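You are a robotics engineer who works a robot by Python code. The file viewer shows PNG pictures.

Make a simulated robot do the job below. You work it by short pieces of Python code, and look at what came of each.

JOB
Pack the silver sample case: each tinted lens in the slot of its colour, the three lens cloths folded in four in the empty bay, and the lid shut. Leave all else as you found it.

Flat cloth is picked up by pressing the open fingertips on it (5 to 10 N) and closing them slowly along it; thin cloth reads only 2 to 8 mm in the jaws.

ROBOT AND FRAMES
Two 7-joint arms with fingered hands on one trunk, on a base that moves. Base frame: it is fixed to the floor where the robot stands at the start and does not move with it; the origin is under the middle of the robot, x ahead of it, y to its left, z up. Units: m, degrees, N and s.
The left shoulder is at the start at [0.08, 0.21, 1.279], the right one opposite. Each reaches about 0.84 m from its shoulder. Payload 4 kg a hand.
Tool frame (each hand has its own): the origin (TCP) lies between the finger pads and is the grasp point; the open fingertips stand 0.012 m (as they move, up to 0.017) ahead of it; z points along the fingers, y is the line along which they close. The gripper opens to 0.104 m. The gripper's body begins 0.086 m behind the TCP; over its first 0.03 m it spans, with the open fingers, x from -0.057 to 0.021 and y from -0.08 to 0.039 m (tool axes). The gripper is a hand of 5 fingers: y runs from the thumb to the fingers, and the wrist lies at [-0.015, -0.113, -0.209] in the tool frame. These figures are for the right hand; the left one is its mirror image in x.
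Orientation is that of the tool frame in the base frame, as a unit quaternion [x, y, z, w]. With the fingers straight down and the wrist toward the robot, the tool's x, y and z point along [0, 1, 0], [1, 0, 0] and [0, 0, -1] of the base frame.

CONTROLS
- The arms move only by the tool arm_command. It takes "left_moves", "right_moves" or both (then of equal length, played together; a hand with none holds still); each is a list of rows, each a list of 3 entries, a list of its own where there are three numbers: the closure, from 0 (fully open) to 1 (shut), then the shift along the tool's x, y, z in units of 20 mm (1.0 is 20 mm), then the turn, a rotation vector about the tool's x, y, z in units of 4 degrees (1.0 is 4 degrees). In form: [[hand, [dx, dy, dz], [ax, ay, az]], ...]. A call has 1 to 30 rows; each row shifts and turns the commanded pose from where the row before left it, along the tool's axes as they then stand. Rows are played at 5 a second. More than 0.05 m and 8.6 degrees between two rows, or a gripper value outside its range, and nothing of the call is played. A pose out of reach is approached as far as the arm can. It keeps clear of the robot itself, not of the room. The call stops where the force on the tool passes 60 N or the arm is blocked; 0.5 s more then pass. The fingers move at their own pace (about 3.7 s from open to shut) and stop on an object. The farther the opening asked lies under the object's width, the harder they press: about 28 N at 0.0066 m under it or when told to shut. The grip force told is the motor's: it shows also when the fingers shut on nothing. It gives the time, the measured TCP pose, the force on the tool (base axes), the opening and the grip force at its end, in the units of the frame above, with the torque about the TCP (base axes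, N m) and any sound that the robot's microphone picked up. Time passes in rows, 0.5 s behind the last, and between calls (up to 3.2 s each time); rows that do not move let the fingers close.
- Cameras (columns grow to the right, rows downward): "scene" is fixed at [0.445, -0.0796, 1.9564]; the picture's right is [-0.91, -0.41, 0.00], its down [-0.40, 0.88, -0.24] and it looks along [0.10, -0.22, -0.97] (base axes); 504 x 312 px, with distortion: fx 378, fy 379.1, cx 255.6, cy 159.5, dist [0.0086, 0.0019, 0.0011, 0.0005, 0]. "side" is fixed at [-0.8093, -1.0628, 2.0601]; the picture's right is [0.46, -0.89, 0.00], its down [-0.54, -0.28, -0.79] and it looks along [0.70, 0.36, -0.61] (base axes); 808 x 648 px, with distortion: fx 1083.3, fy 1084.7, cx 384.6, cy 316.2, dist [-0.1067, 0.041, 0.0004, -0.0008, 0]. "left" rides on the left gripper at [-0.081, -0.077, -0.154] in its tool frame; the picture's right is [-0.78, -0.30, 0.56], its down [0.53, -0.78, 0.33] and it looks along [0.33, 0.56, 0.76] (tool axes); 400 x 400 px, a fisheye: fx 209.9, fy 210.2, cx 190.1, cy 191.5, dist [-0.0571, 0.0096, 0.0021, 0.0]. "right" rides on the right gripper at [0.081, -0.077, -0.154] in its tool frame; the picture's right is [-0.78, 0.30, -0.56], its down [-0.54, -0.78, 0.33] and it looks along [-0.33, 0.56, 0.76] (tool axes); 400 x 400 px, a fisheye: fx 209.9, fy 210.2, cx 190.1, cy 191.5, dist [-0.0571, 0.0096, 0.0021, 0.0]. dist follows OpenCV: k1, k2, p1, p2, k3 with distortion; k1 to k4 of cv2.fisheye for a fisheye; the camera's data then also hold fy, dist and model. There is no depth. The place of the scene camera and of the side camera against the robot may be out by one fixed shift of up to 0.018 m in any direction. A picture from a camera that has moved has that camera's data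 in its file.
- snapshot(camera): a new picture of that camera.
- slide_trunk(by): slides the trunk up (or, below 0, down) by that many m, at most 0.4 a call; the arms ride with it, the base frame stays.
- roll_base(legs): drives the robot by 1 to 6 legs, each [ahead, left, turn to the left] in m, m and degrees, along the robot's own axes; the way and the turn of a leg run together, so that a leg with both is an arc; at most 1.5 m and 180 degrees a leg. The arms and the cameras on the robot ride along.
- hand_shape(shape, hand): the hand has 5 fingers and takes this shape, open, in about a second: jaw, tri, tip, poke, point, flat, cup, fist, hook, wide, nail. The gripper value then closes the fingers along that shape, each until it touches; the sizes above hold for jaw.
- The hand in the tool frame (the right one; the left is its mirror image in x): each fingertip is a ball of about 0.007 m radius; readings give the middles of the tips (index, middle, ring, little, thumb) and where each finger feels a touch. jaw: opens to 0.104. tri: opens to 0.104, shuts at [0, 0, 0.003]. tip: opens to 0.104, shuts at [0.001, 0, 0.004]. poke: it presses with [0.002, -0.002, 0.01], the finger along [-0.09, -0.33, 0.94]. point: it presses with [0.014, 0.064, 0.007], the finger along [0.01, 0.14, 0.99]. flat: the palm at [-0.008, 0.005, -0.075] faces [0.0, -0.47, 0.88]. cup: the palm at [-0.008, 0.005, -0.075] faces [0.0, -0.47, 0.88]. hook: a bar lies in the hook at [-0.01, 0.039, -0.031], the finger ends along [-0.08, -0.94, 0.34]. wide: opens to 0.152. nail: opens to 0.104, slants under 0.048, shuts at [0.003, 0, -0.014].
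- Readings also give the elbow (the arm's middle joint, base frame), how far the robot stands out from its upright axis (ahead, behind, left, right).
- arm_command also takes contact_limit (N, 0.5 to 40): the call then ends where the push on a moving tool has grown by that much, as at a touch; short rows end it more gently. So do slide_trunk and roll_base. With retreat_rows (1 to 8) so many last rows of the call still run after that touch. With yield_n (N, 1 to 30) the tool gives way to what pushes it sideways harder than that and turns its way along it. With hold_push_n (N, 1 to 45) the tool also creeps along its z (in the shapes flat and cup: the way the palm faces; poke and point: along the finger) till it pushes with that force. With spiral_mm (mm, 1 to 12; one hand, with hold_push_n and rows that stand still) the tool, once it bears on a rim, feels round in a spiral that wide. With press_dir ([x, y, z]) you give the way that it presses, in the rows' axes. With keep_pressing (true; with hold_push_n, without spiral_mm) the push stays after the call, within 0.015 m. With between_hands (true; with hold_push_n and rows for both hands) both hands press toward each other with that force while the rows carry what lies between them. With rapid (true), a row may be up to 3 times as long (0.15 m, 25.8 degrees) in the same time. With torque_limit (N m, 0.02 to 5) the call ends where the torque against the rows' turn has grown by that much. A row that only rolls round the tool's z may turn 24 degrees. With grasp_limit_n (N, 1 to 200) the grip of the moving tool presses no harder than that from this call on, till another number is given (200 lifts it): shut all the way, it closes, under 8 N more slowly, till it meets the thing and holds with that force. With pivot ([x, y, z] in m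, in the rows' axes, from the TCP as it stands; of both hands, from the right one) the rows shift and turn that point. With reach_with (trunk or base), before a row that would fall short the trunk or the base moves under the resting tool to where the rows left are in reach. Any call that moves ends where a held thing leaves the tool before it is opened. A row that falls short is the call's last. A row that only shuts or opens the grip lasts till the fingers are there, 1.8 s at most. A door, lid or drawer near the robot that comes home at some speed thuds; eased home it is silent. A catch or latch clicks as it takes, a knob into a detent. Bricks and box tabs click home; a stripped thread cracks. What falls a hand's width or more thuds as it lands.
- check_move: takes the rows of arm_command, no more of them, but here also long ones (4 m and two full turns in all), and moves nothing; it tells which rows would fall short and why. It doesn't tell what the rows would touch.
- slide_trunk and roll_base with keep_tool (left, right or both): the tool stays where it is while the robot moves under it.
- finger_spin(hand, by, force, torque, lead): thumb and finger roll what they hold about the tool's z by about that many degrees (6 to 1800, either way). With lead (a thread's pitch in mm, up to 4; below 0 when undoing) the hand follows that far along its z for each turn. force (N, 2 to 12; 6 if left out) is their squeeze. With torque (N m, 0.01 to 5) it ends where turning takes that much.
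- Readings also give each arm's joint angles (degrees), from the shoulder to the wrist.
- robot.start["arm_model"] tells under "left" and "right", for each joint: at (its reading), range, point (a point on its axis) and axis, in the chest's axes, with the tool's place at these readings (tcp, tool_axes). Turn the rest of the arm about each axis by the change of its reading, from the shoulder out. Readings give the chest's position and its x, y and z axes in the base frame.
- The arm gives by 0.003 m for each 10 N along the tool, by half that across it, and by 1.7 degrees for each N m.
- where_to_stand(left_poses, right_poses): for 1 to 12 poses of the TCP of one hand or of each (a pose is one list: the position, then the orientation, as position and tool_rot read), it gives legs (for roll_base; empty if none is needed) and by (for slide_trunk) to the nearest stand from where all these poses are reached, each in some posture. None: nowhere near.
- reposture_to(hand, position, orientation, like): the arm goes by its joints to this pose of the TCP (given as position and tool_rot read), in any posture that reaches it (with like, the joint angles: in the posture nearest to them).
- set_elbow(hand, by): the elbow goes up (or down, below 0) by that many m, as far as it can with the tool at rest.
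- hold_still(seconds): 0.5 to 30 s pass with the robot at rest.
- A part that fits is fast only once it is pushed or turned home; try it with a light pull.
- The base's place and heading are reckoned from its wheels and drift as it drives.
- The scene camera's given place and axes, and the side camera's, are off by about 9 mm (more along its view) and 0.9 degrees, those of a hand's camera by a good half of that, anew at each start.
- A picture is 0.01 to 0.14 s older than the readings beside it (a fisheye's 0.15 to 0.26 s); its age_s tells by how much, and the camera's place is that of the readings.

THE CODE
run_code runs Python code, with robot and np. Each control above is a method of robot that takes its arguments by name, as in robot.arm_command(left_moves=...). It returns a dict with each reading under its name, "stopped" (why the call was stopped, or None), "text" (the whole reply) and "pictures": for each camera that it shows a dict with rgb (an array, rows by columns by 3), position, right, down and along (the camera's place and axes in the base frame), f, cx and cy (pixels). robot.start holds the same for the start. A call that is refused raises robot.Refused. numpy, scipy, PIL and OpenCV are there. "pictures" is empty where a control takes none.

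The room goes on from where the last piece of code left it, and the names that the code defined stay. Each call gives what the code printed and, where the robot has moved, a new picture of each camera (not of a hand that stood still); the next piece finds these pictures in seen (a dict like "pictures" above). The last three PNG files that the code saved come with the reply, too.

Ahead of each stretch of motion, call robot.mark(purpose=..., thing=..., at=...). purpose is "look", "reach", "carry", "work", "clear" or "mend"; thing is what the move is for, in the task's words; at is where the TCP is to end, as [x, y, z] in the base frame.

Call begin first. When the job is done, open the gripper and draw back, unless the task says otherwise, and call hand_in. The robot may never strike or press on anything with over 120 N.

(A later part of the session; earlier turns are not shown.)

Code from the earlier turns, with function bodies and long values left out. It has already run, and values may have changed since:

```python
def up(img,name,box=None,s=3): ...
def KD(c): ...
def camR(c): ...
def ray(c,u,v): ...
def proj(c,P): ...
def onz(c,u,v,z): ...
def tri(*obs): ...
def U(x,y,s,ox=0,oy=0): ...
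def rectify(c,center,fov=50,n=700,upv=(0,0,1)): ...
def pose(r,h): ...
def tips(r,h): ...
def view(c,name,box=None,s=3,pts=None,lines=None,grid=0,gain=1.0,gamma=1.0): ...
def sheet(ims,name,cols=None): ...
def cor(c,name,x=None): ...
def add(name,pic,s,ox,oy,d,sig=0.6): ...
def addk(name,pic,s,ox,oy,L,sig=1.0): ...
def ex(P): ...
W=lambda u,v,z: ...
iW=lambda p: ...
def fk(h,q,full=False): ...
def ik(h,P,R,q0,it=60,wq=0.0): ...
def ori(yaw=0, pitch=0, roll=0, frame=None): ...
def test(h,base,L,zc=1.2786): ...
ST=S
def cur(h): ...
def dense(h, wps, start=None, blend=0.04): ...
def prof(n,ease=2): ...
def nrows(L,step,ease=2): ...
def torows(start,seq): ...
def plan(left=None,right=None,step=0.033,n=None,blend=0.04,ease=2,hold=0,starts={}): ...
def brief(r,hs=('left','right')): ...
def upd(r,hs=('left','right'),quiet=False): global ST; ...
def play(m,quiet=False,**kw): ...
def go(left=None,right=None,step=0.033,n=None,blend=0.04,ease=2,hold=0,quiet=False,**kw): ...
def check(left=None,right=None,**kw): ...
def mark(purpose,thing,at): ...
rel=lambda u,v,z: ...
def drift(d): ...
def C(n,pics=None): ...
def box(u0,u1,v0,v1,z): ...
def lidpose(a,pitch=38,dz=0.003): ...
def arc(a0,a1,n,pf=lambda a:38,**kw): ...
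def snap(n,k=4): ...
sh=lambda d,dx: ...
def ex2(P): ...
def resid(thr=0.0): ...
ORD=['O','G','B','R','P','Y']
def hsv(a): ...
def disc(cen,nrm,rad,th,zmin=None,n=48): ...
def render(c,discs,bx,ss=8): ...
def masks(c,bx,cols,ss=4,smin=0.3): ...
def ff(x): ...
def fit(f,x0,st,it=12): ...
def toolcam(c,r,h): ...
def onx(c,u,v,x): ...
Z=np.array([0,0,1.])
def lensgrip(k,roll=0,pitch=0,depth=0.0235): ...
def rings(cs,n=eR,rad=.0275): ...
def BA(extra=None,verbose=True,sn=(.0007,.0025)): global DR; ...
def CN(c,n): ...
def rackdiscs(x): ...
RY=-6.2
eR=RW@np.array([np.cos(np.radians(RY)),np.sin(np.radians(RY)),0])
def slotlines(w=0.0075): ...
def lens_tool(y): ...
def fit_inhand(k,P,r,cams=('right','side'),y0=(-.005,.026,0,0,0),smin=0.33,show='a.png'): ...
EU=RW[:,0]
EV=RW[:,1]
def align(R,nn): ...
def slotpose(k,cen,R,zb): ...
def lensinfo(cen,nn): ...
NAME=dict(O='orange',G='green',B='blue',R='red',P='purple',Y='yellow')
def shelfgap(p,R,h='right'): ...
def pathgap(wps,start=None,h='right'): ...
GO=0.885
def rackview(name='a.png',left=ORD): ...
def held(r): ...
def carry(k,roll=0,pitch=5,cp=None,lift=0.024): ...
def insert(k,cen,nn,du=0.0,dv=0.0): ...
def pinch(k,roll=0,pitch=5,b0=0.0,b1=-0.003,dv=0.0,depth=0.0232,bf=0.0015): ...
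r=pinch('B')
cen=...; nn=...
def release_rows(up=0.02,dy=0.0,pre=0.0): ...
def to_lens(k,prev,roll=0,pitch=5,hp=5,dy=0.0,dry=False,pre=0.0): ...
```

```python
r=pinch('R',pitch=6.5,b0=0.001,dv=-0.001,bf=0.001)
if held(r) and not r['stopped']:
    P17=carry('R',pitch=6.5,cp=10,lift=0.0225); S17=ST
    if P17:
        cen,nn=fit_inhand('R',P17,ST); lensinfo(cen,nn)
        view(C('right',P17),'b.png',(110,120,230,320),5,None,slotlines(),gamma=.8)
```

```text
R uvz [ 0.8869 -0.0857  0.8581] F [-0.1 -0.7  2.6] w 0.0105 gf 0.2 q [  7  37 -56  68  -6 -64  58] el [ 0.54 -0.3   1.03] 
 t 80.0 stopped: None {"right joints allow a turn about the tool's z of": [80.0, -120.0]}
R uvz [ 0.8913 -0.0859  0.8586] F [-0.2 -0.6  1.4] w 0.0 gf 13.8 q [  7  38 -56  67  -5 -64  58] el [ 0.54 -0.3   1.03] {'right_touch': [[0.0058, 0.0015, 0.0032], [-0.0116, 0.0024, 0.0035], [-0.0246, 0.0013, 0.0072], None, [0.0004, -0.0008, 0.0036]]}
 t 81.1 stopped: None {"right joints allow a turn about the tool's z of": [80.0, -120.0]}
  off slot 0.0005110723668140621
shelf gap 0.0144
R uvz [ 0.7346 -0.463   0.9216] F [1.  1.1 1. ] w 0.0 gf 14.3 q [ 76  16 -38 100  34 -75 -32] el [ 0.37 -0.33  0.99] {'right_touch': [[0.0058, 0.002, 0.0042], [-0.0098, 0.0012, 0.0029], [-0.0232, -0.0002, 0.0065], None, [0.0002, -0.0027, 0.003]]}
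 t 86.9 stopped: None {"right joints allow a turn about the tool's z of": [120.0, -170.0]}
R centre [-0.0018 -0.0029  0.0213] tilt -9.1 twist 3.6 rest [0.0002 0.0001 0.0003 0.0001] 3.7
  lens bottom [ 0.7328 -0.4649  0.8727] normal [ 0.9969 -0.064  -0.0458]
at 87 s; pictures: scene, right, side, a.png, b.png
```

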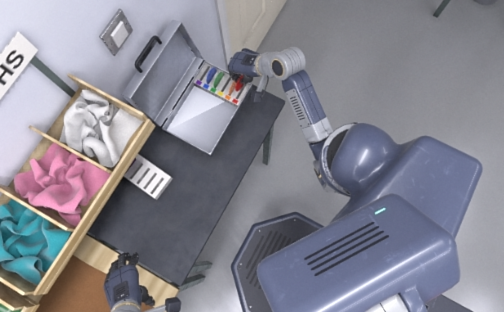

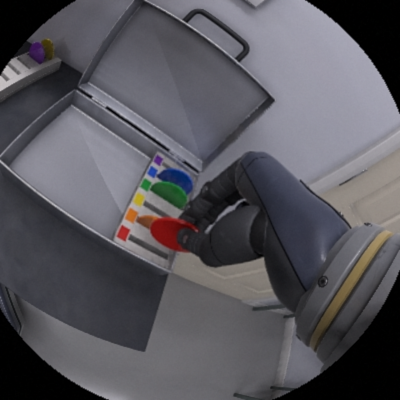

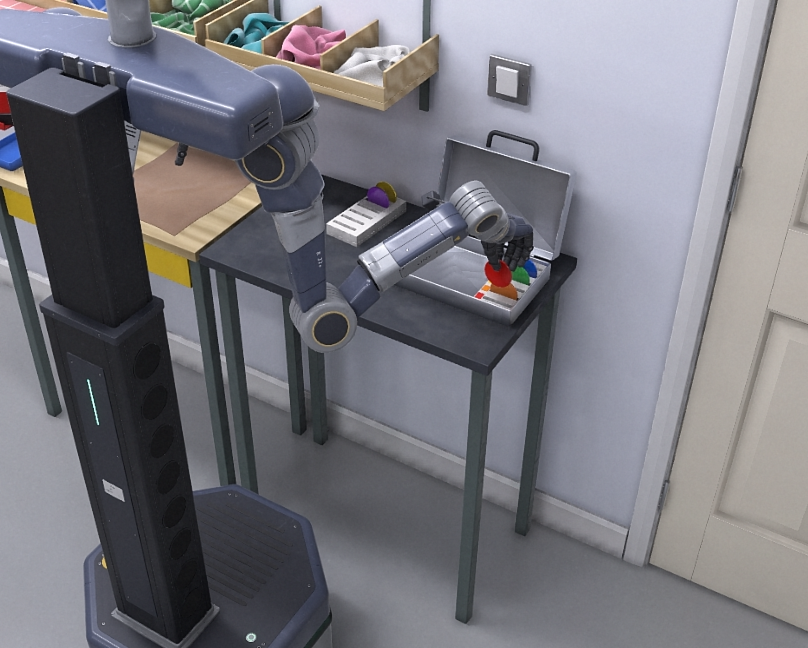

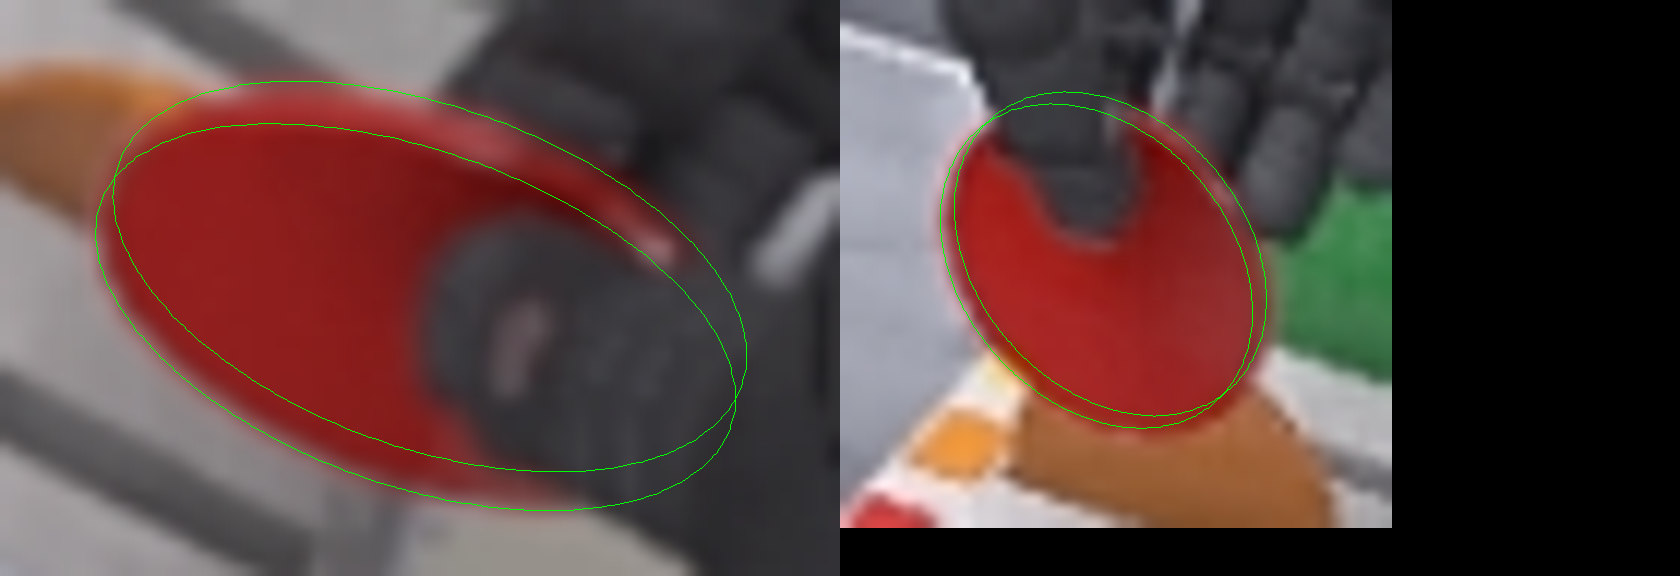

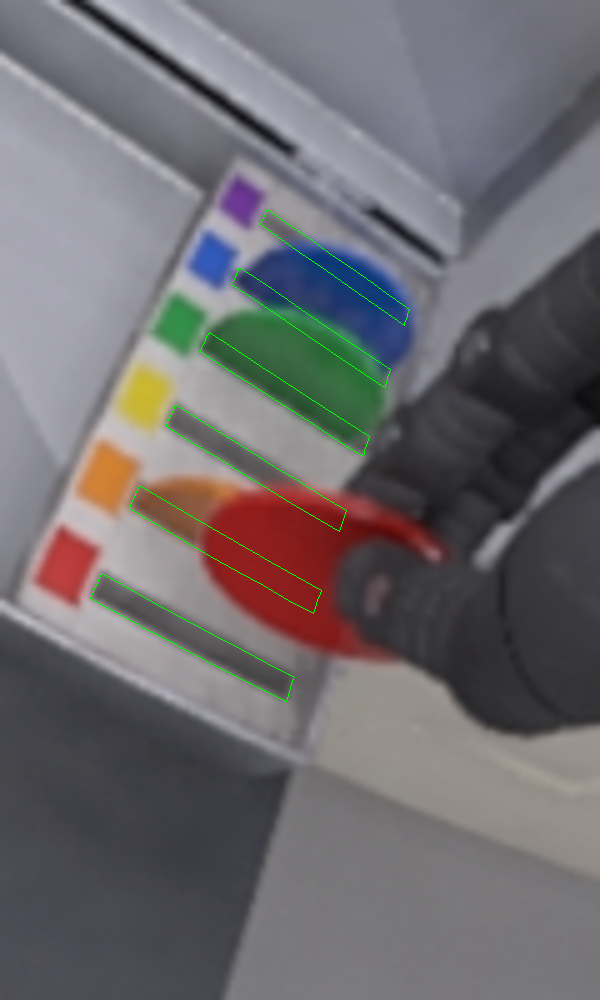

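```python
def insert(k,cen,nn,du=0.0,dv=0.0,zb=0.8075):
    Ra=align(cur('right')[1],nn); o=EU*du+EV*dv
    r=go(right=[(slotpose(k,cen,Ra,0.842)+o,Ra),(slotpose(k,cen,Ra,zb)+o,Ra)],step=0.006,ease=1,blend=0.002,contact_limit=7)
    lensinfo(cen,nn)
    P={n:snap(n,2) for n in ['right','side']}
    sheet([view(C('right',P),None,(110,150,230,290),6,None,slotlines(),gamma=.8),view(C('side',P),None,(455,220,565,320),8,gamma=.8)],'c.png')
    return P
P18=insert('R',cen,nn)
```

```text
R uvz [ 0.7365 -0.4652  0.8585] F [ 0.5 -0.7  5. ] w 0.0 gf 14.5 q [ 77  11 -37  90  39 -66 -48] el [ 0.36 -0.3   0.98] {'right_touch': [[0.0056, 0.0016, 0.004], [-0.0105, 0.0008, 0.0028], [-0.0237, -0.0012, 0.0063], None, [-0.0003, -0.0014, 0.0029]]}
 t 90.1 stopped: None {"right joints allow a turn about the tool's z of": [150.0, -160.0]}
  lens bottom [ 0.7373 -0.467   0.8096] normal [1.     0.0015 0.0033]
at 90 s; pictures: scene, right, side, c.png
```

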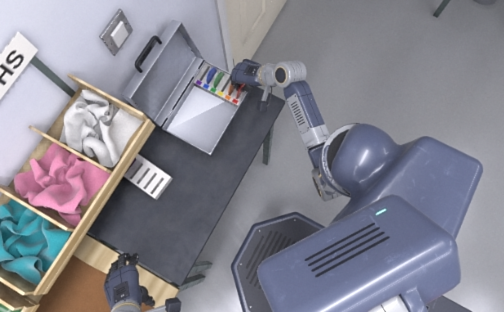

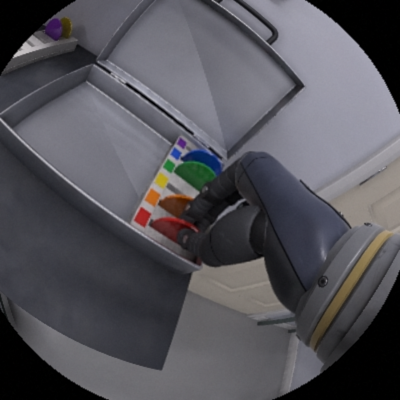

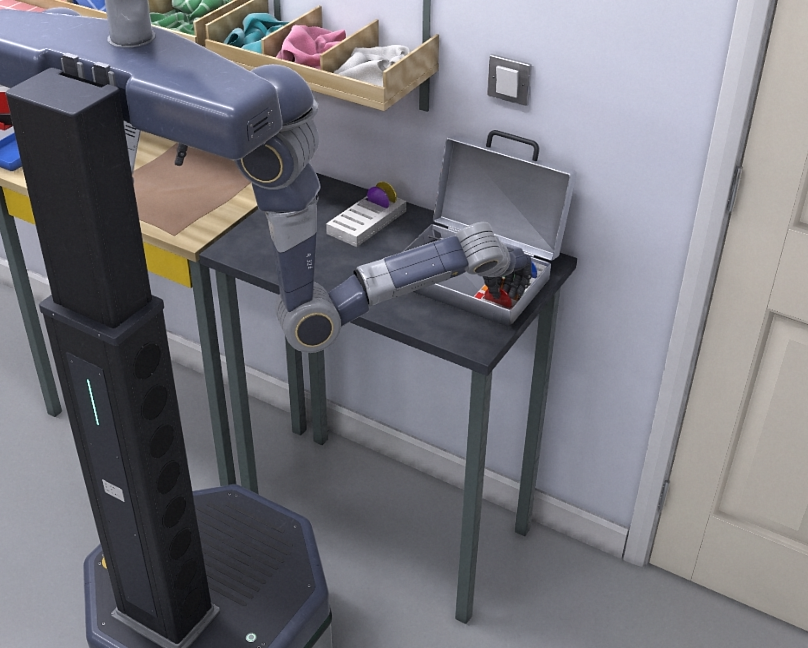

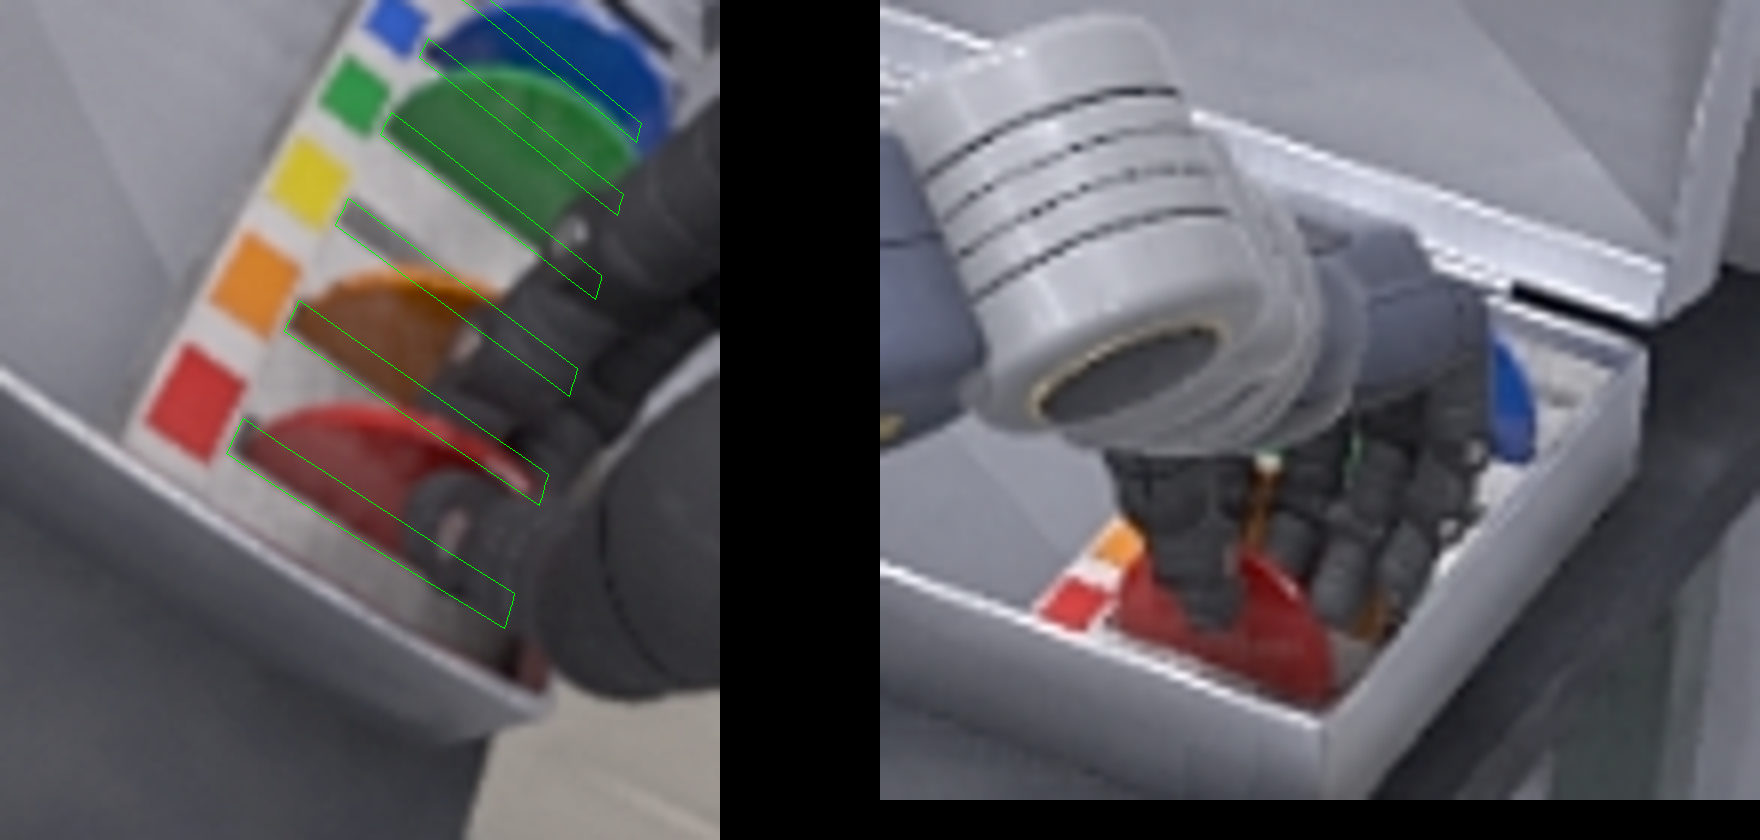

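```python
to_lens('P','R',roll=-20,pitch=8,hp=11,dy=-0.003,pre=0.002)
P19=rackview(left=ORD[4:]); S19=ST
view(C('left',{'left':snap('left')}),'b.png',(80,0,260,160),s=6,gamma=.8)
```

```text
shelf gap 0.0218
R uvz [ 0.9186 -0.081   0.8762] F [ 1.3  0.7 -0.6] w 0.0122 gf 0.0 q [-10  49 -56  49 -13 -74  60] el [ 0.58 -0.24  1.07] 
 t 96.0 stopped: None {"right joints allow a turn about the tool's z of": [40.0, -110.0]}
at 96 s; pictures: scene, right, side, a.png, b.png
```

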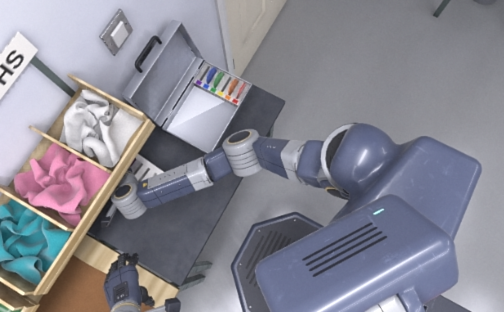

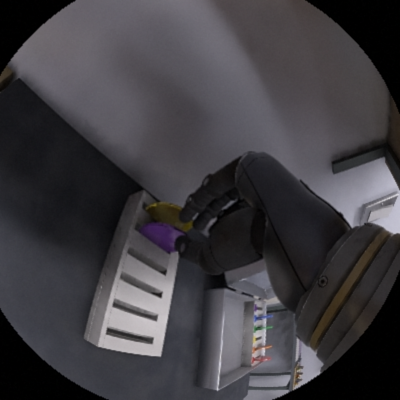

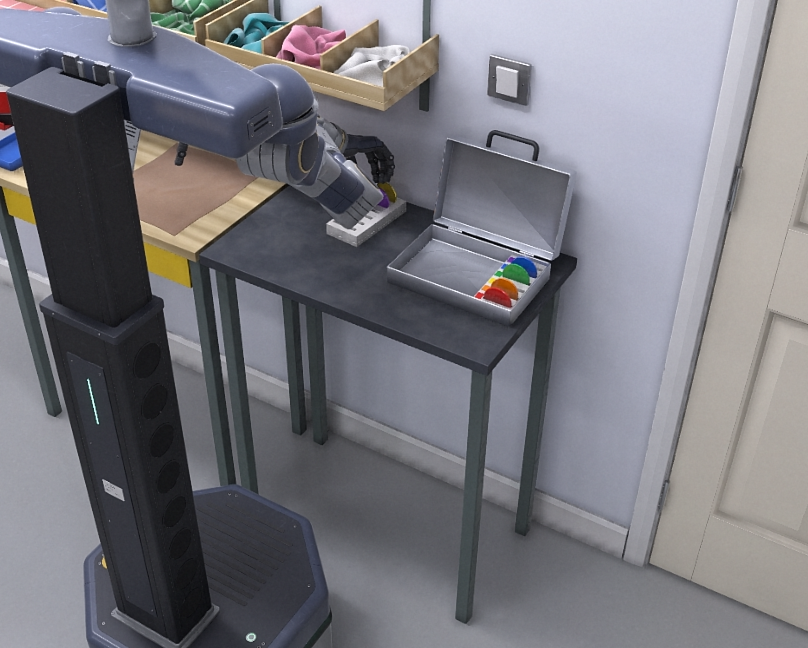

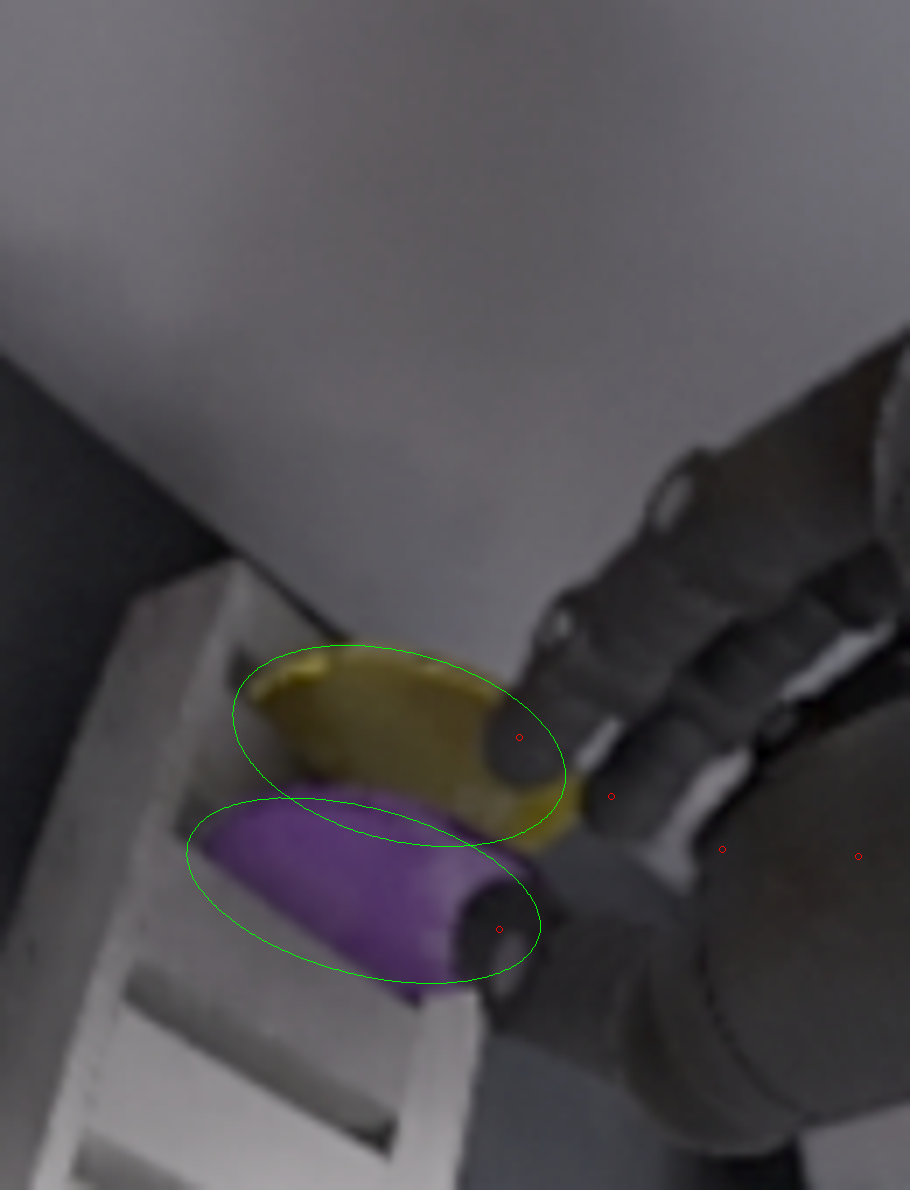

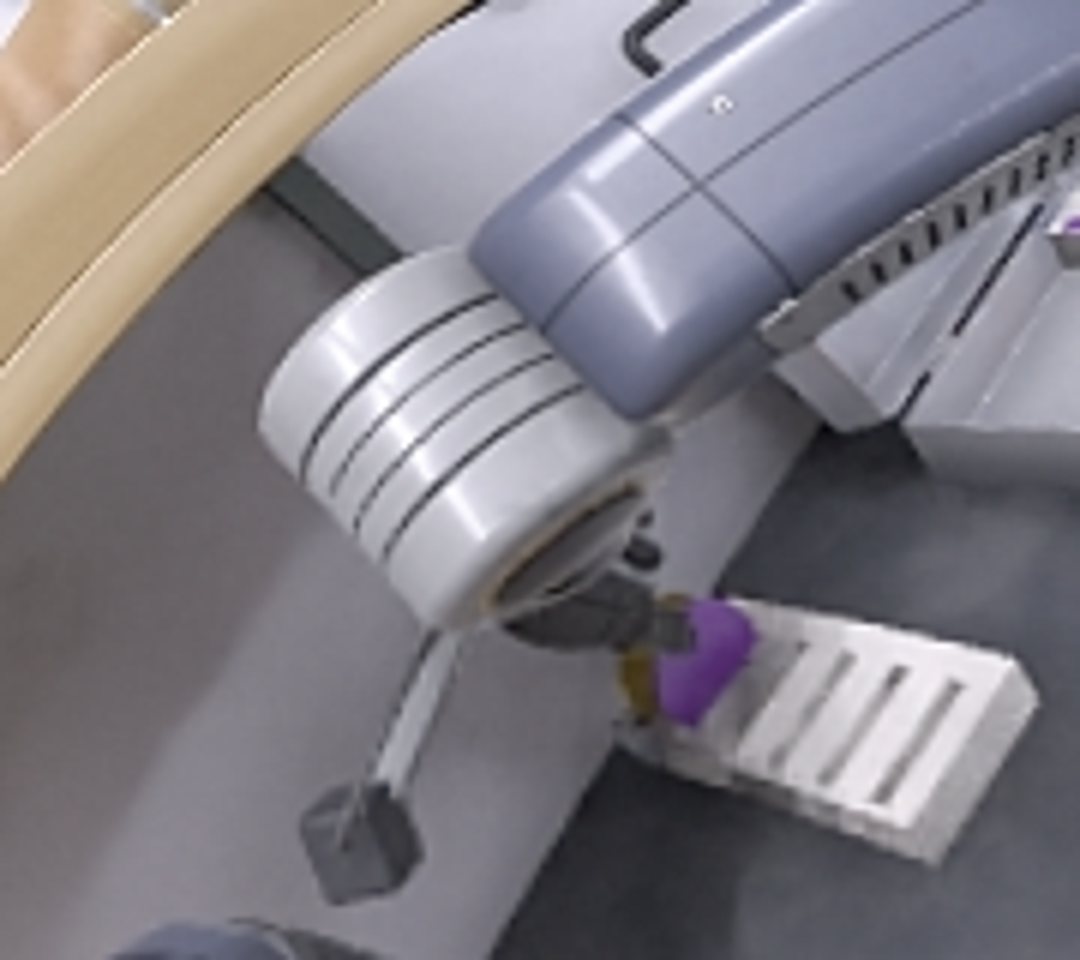

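```python
r=pinch('P',roll=-20,pitch=8,b0=0.0005,dv=-0.002,bf=0.001)
if held(r) and not r['stopped']:
    P20=carry('P',roll=-20,pitch=8,cp=12,lift=0.022); S20=ST
    if P20:
        cen,nn=fit_inhand('P',P20,ST,smin=.3); lensinfo(cen,nn)
        view(C('right',P20),'b.png',(90,120,260,320),5,None,slotlines(),gamma=.8)
```

```text
R uvz [ 0.9149 -0.0814  0.8559] F [ 1.3  0.2 -0.7] w 0.0122 gf 0.1 q [-11  48 -55  45 -12 -72  60] el [ 0.58 -0.24  1.07] 
 t 97.9 stopped: None {"right joints allow a turn about the tool's z of": [30.0, -100.0]}
R uvz [ 0.9194 -0.0824  0.8563] F [1.1 0.9 0.3] w 0.0014 gf 14.0 q [-11  49 -54  44 -12 -72  60] el [ 0.58 -0.23  1.07] {'right_touch': [[0.0057, 0.0009, 0.0039], [-0.0117, 0.0015, 0.0028], [-0.0239, 0.0006, 0.0062], None, [0.0, -0.0014, 0.0028]]}
 t 99.2 stopped: None {"right joints allow a turn about the tool's z of": [30.0, -100.0]}
  off slot 0.0011498228042526252
shelf gap 0.0131
R uvz [ 0.8716 -0.4558  0.9151] F [ 1.6  0.9 -1.2] w 0.0 gf 14.1 q [ 60  36 -60  82  11 -55   0] el [ 0.44 -0.41  1.03] {'right_touch': [[0.0085, -0.0001, 0.0037], [-0.0109, 0.0002, 0.0033], [-0.0241, -0.0003, 0.0061], None, [0.0001, -0.0029, 0.0031]]}
 t 105.1 stopped: None {"right joints allow a turn about the tool's z of": [150.0, -120.0]}
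P centre [-0.0015 -0.0029  0.0219] tilt -8.7 twist -1.9 rest [-0.0001  0.0006 -0.0005  0.0001] 3.0
  lens bottom [ 0.8712 -0.4646  0.8673] normal [ 0.9998 -0.0156 -0.0141]
at 105 s; pictures: scene, right, side, a.png, b.png
```

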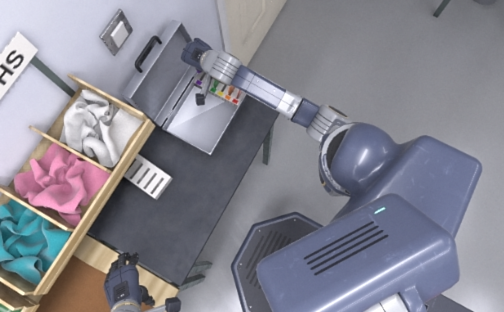

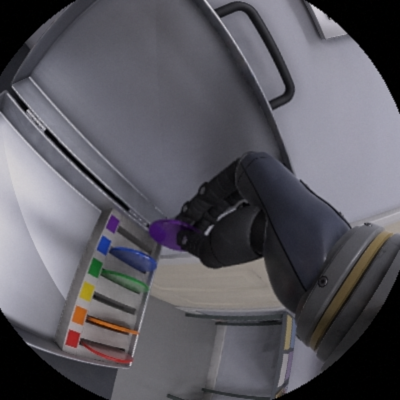

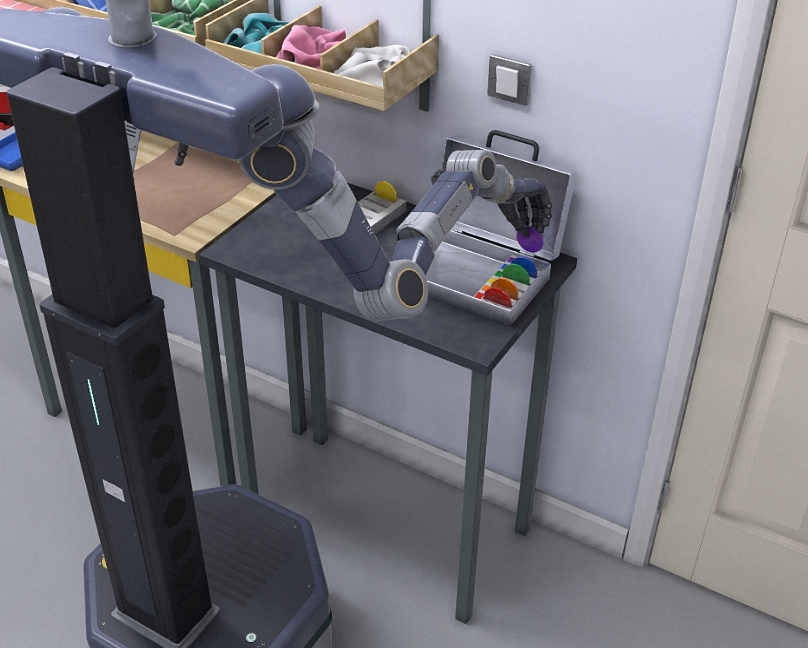

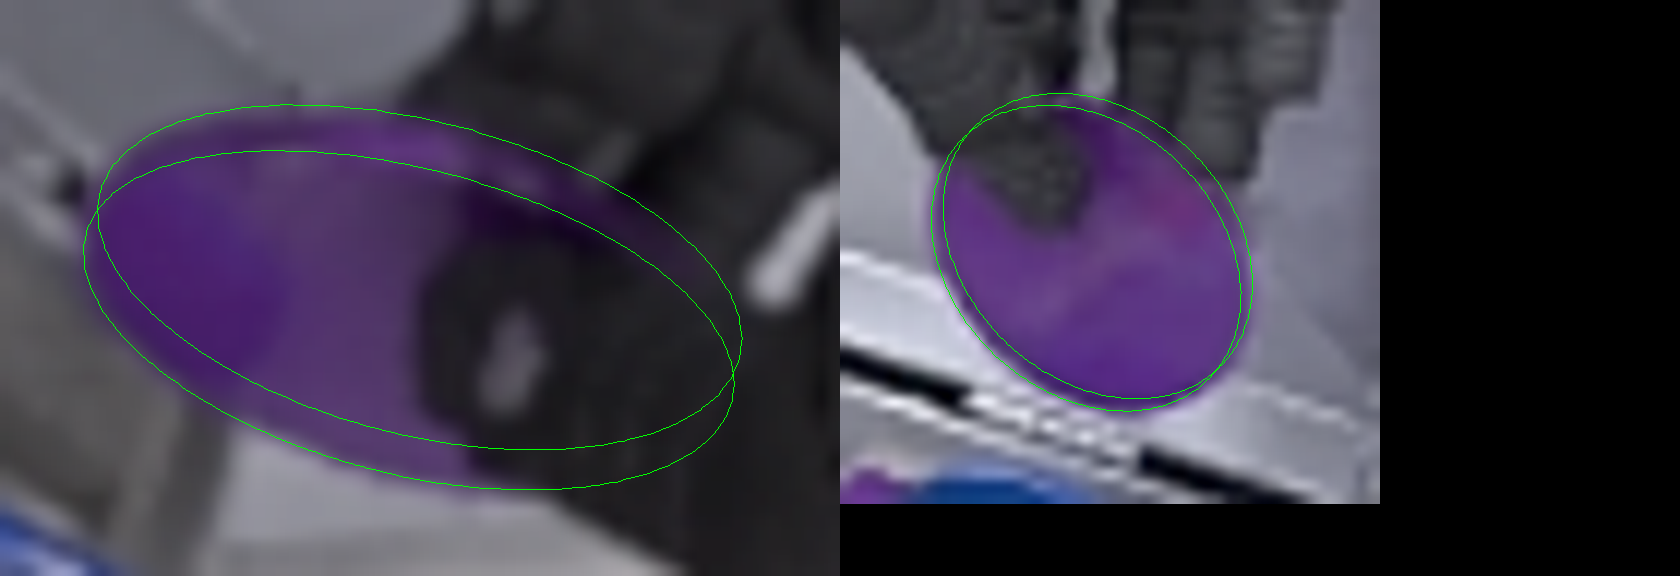

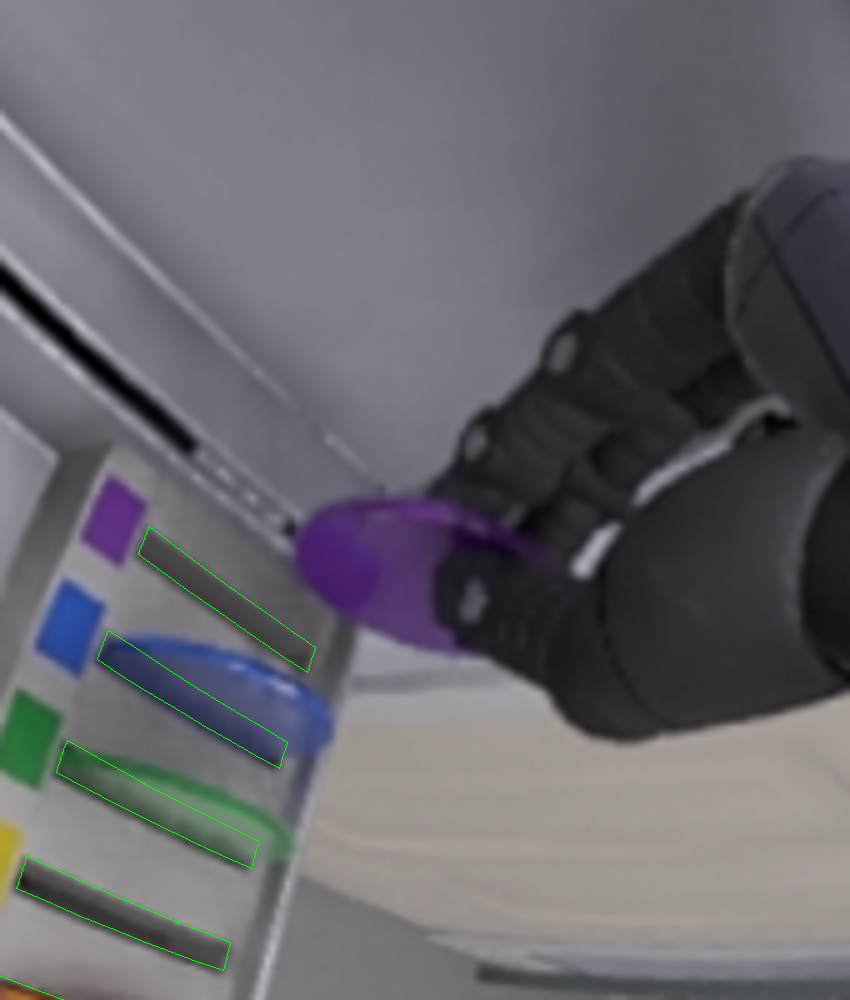

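```python
P21=insert('P',cen,nn,du=0.0003)
```

```text
R uvz [ 0.8744 -0.458   0.8576] F [ 1.6 -1.5  2.7] w 0.0 gf 14.2 q [ 59  32 -60  74   8 -44  -1] el [ 0.43 -0.4   1.02] {'right_touch': [[0.0058, 0.0001, 0.003], [-0.0099, 0.0011, 0.0025], [-0.0242, -0.0013, 0.0069], None, [0.0008, -0.0031, 0.0026]]}
 t 108.5 stopped: stopped in row 12 (right hand): the force on the tool changed by as much as was asked; the commanded pose now lies on the row's line, as far along as the tool got {"right joints allow a turn about the tool's z of": [130.0, -110.0], 'stopped in row 12 (right hand)': "the force on the tool changed by as much as was asked; the commanded pose now lies on the row's line, as far along as the tool got"}
  lens bottom [ 0.8748 -0.4668  0.8098] normal [ 1.     -0.0085  0.002 ]
at 108 s; pictures: scene, right, side, c.png
```

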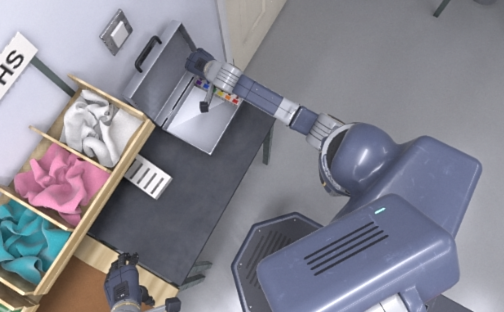

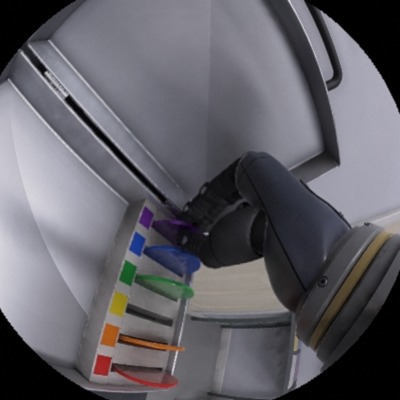

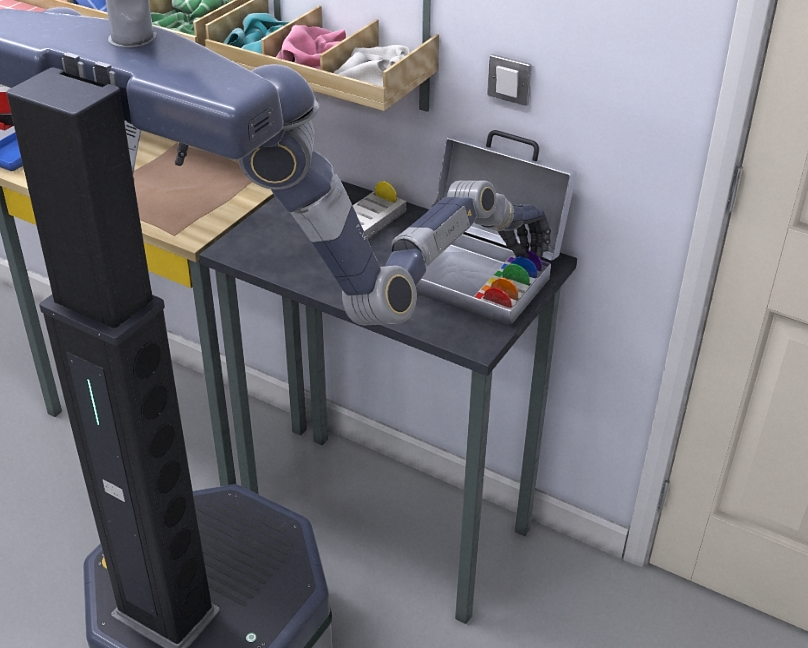

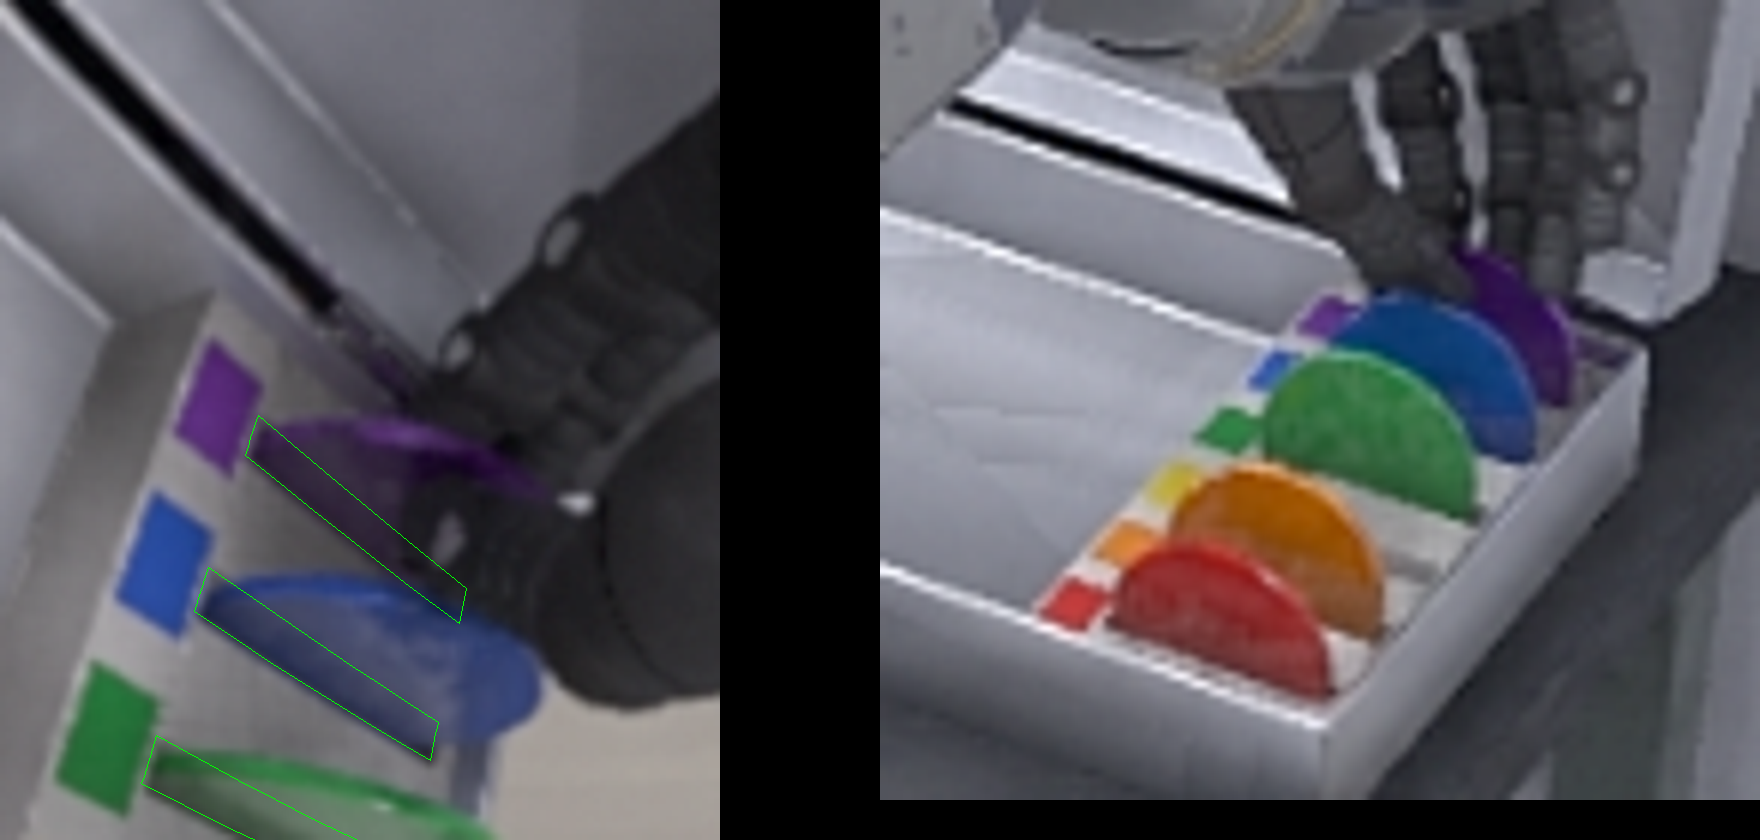

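```python
g,Rg=lensgrip('Y',-18,8,.0232)
check(right=[(W(.82,-.36,.92),ori(0,8,-10)),(W(.835,-.15,.9),Rg),(g+Z*0.02,Rg),(g+eR*0.004,Rg)])
print([round(shelfgap(g+Z*d,Rg),4) for d in (0,.01,.022)])
to_lens('Y','P',roll=-18,pitch=8,hp=11,dy=0.003,pre=0.0)
P22=rackview(left=ORD[5:]); S22=ST
```

```text
17 rows: every row is in reach
right fingertips at the last pose, as now bent (base frame): [[0.944, -0.155, 0.851], [0.941, -0.17, 0.856], [0.93, -0.184, 0.865], [0.929, -0.194, 0.881], [0.93, -0.158, 0.853]]
[np.float64(0.0289), np.float64(0.0189), np.float64(0.0069)]
shelf gap 0.0146
R uvz [ 0.9431 -0.0833  0.8776] F [ 0.4 -0.5  1.7] w 0.0092 gf 0.0 q [-10  51 -53  44 -12 -69  60] el [ 0.59 -0.24  1.08] 
 t 114.3 stopped: None {"right joints allow a turn about the tool's z of": [30.0, -90.0]}
at 114 s; pictures: scene, right, side, a.png
```

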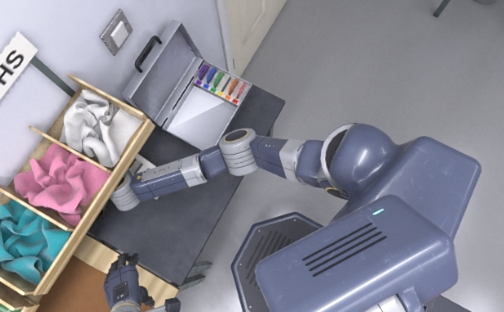

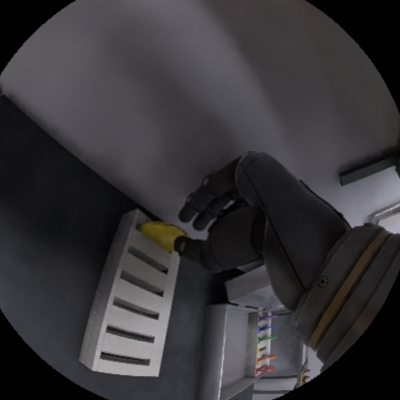

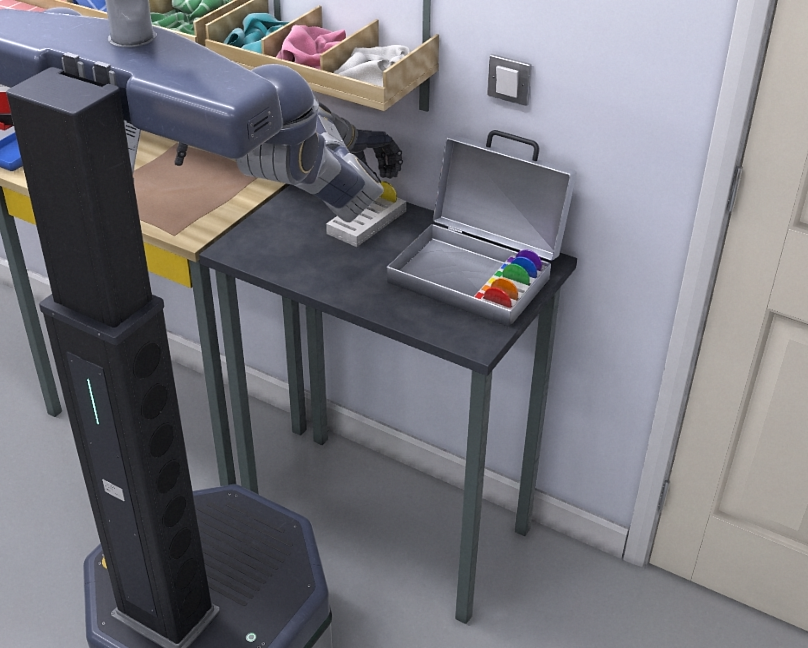

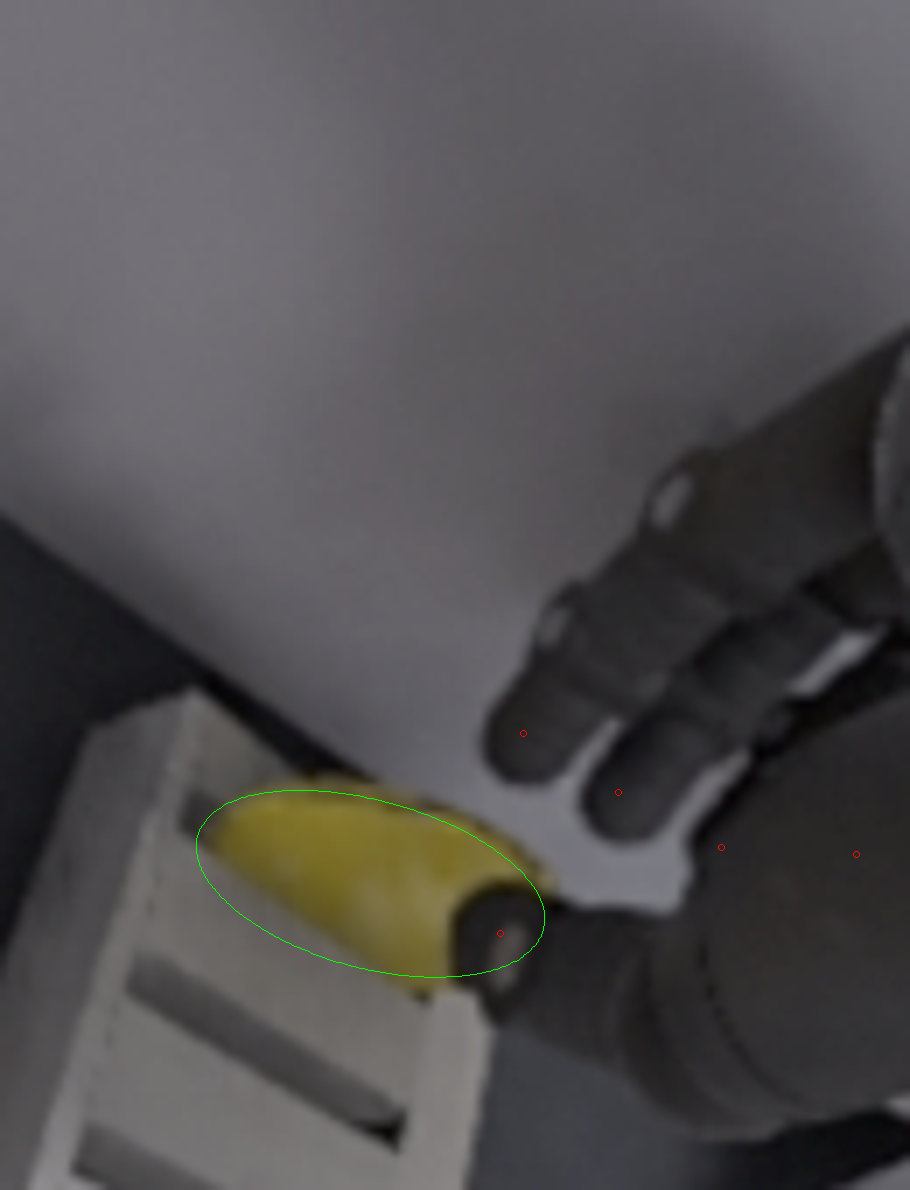

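```python
r=pinch('Y',roll=-18,pitch=8,b0=0.001,b1=0.0,dv=-0.002,bf=0.001,depth=0.0238)
if held(r) and not r['stopped']:
    P23=carry('Y',roll=-18,pitch=8,cp=12,lift=0.022); S23=ST
    if P23:
        cen,nn=fit_inhand('Y',P23,ST,smin=.33); lensinfo(cen,nn)
        view(C('right',P23),'b.png',(90,120,260,320),5,None,slotlines(),gamma=.8)
```

```text
R uvz [ 0.9459 -0.0859  0.8569] F [ 2.5 -1.   1.4] w 0.0092 gf 0.0 q [-12  52 -52  38 -10 -66  58] el [ 0.59 -0.23  1.08] 
 t 116.0 stopped: None {"right joints allow a turn about the tool's z of": [20.0, -80.0]}
R uvz [ 0.9457 -0.0861  0.8567] F [ 2.3 -1.   1.3] w 0.0 gf 14.0 q [-12  52 -52  38 -10 -66  58] el [ 0.59 -0.23  1.08] {'right_touch': [[0.0064, 0.0017, 0.0035], [-0.0103, 0.0024, 0.0027], [-0.0234, 0.0029, 0.0065], None, [0.0001, -0.0008, 0.0026]]}
 t 117.2 stopped: None {"right joints allow a turn about the tool's z of": [20.0, -80.0]}
  off slot 0.0006880933352640252
shelf gap 0.008
R uvz [ 0.7887 -0.4557  0.918 ] F [1.4 0.5 0.7] w 0.0 gf 14.2 q [ 78  20 -62  99  12 -60 -15] el [ 0.37 -0.36  0.99] {'right_touch': [[0.0058, 0.003, 0.0043], [-0.0114, 0.0019, 0.0036], [-0.0236, 0.0015, 0.006], None, [-0.0003, -0.0011, 0.0039]]}
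 t 123.0 stopped: None {"right joints allow a turn about the tool's z of": [200.0, -190.0]}
Y centre [-0.0016 -0.0016  0.0218] tilt -6.4 twist 2.1 rest [0.0006 0.0008 0.001  0.0008] 5.3
  lens bottom [ 0.7912 -0.4641  0.8703] normal [ 0.9967 -0.0678  0.0447]
at 123 s; pictures: scene, right, side, a.png, b.png
```

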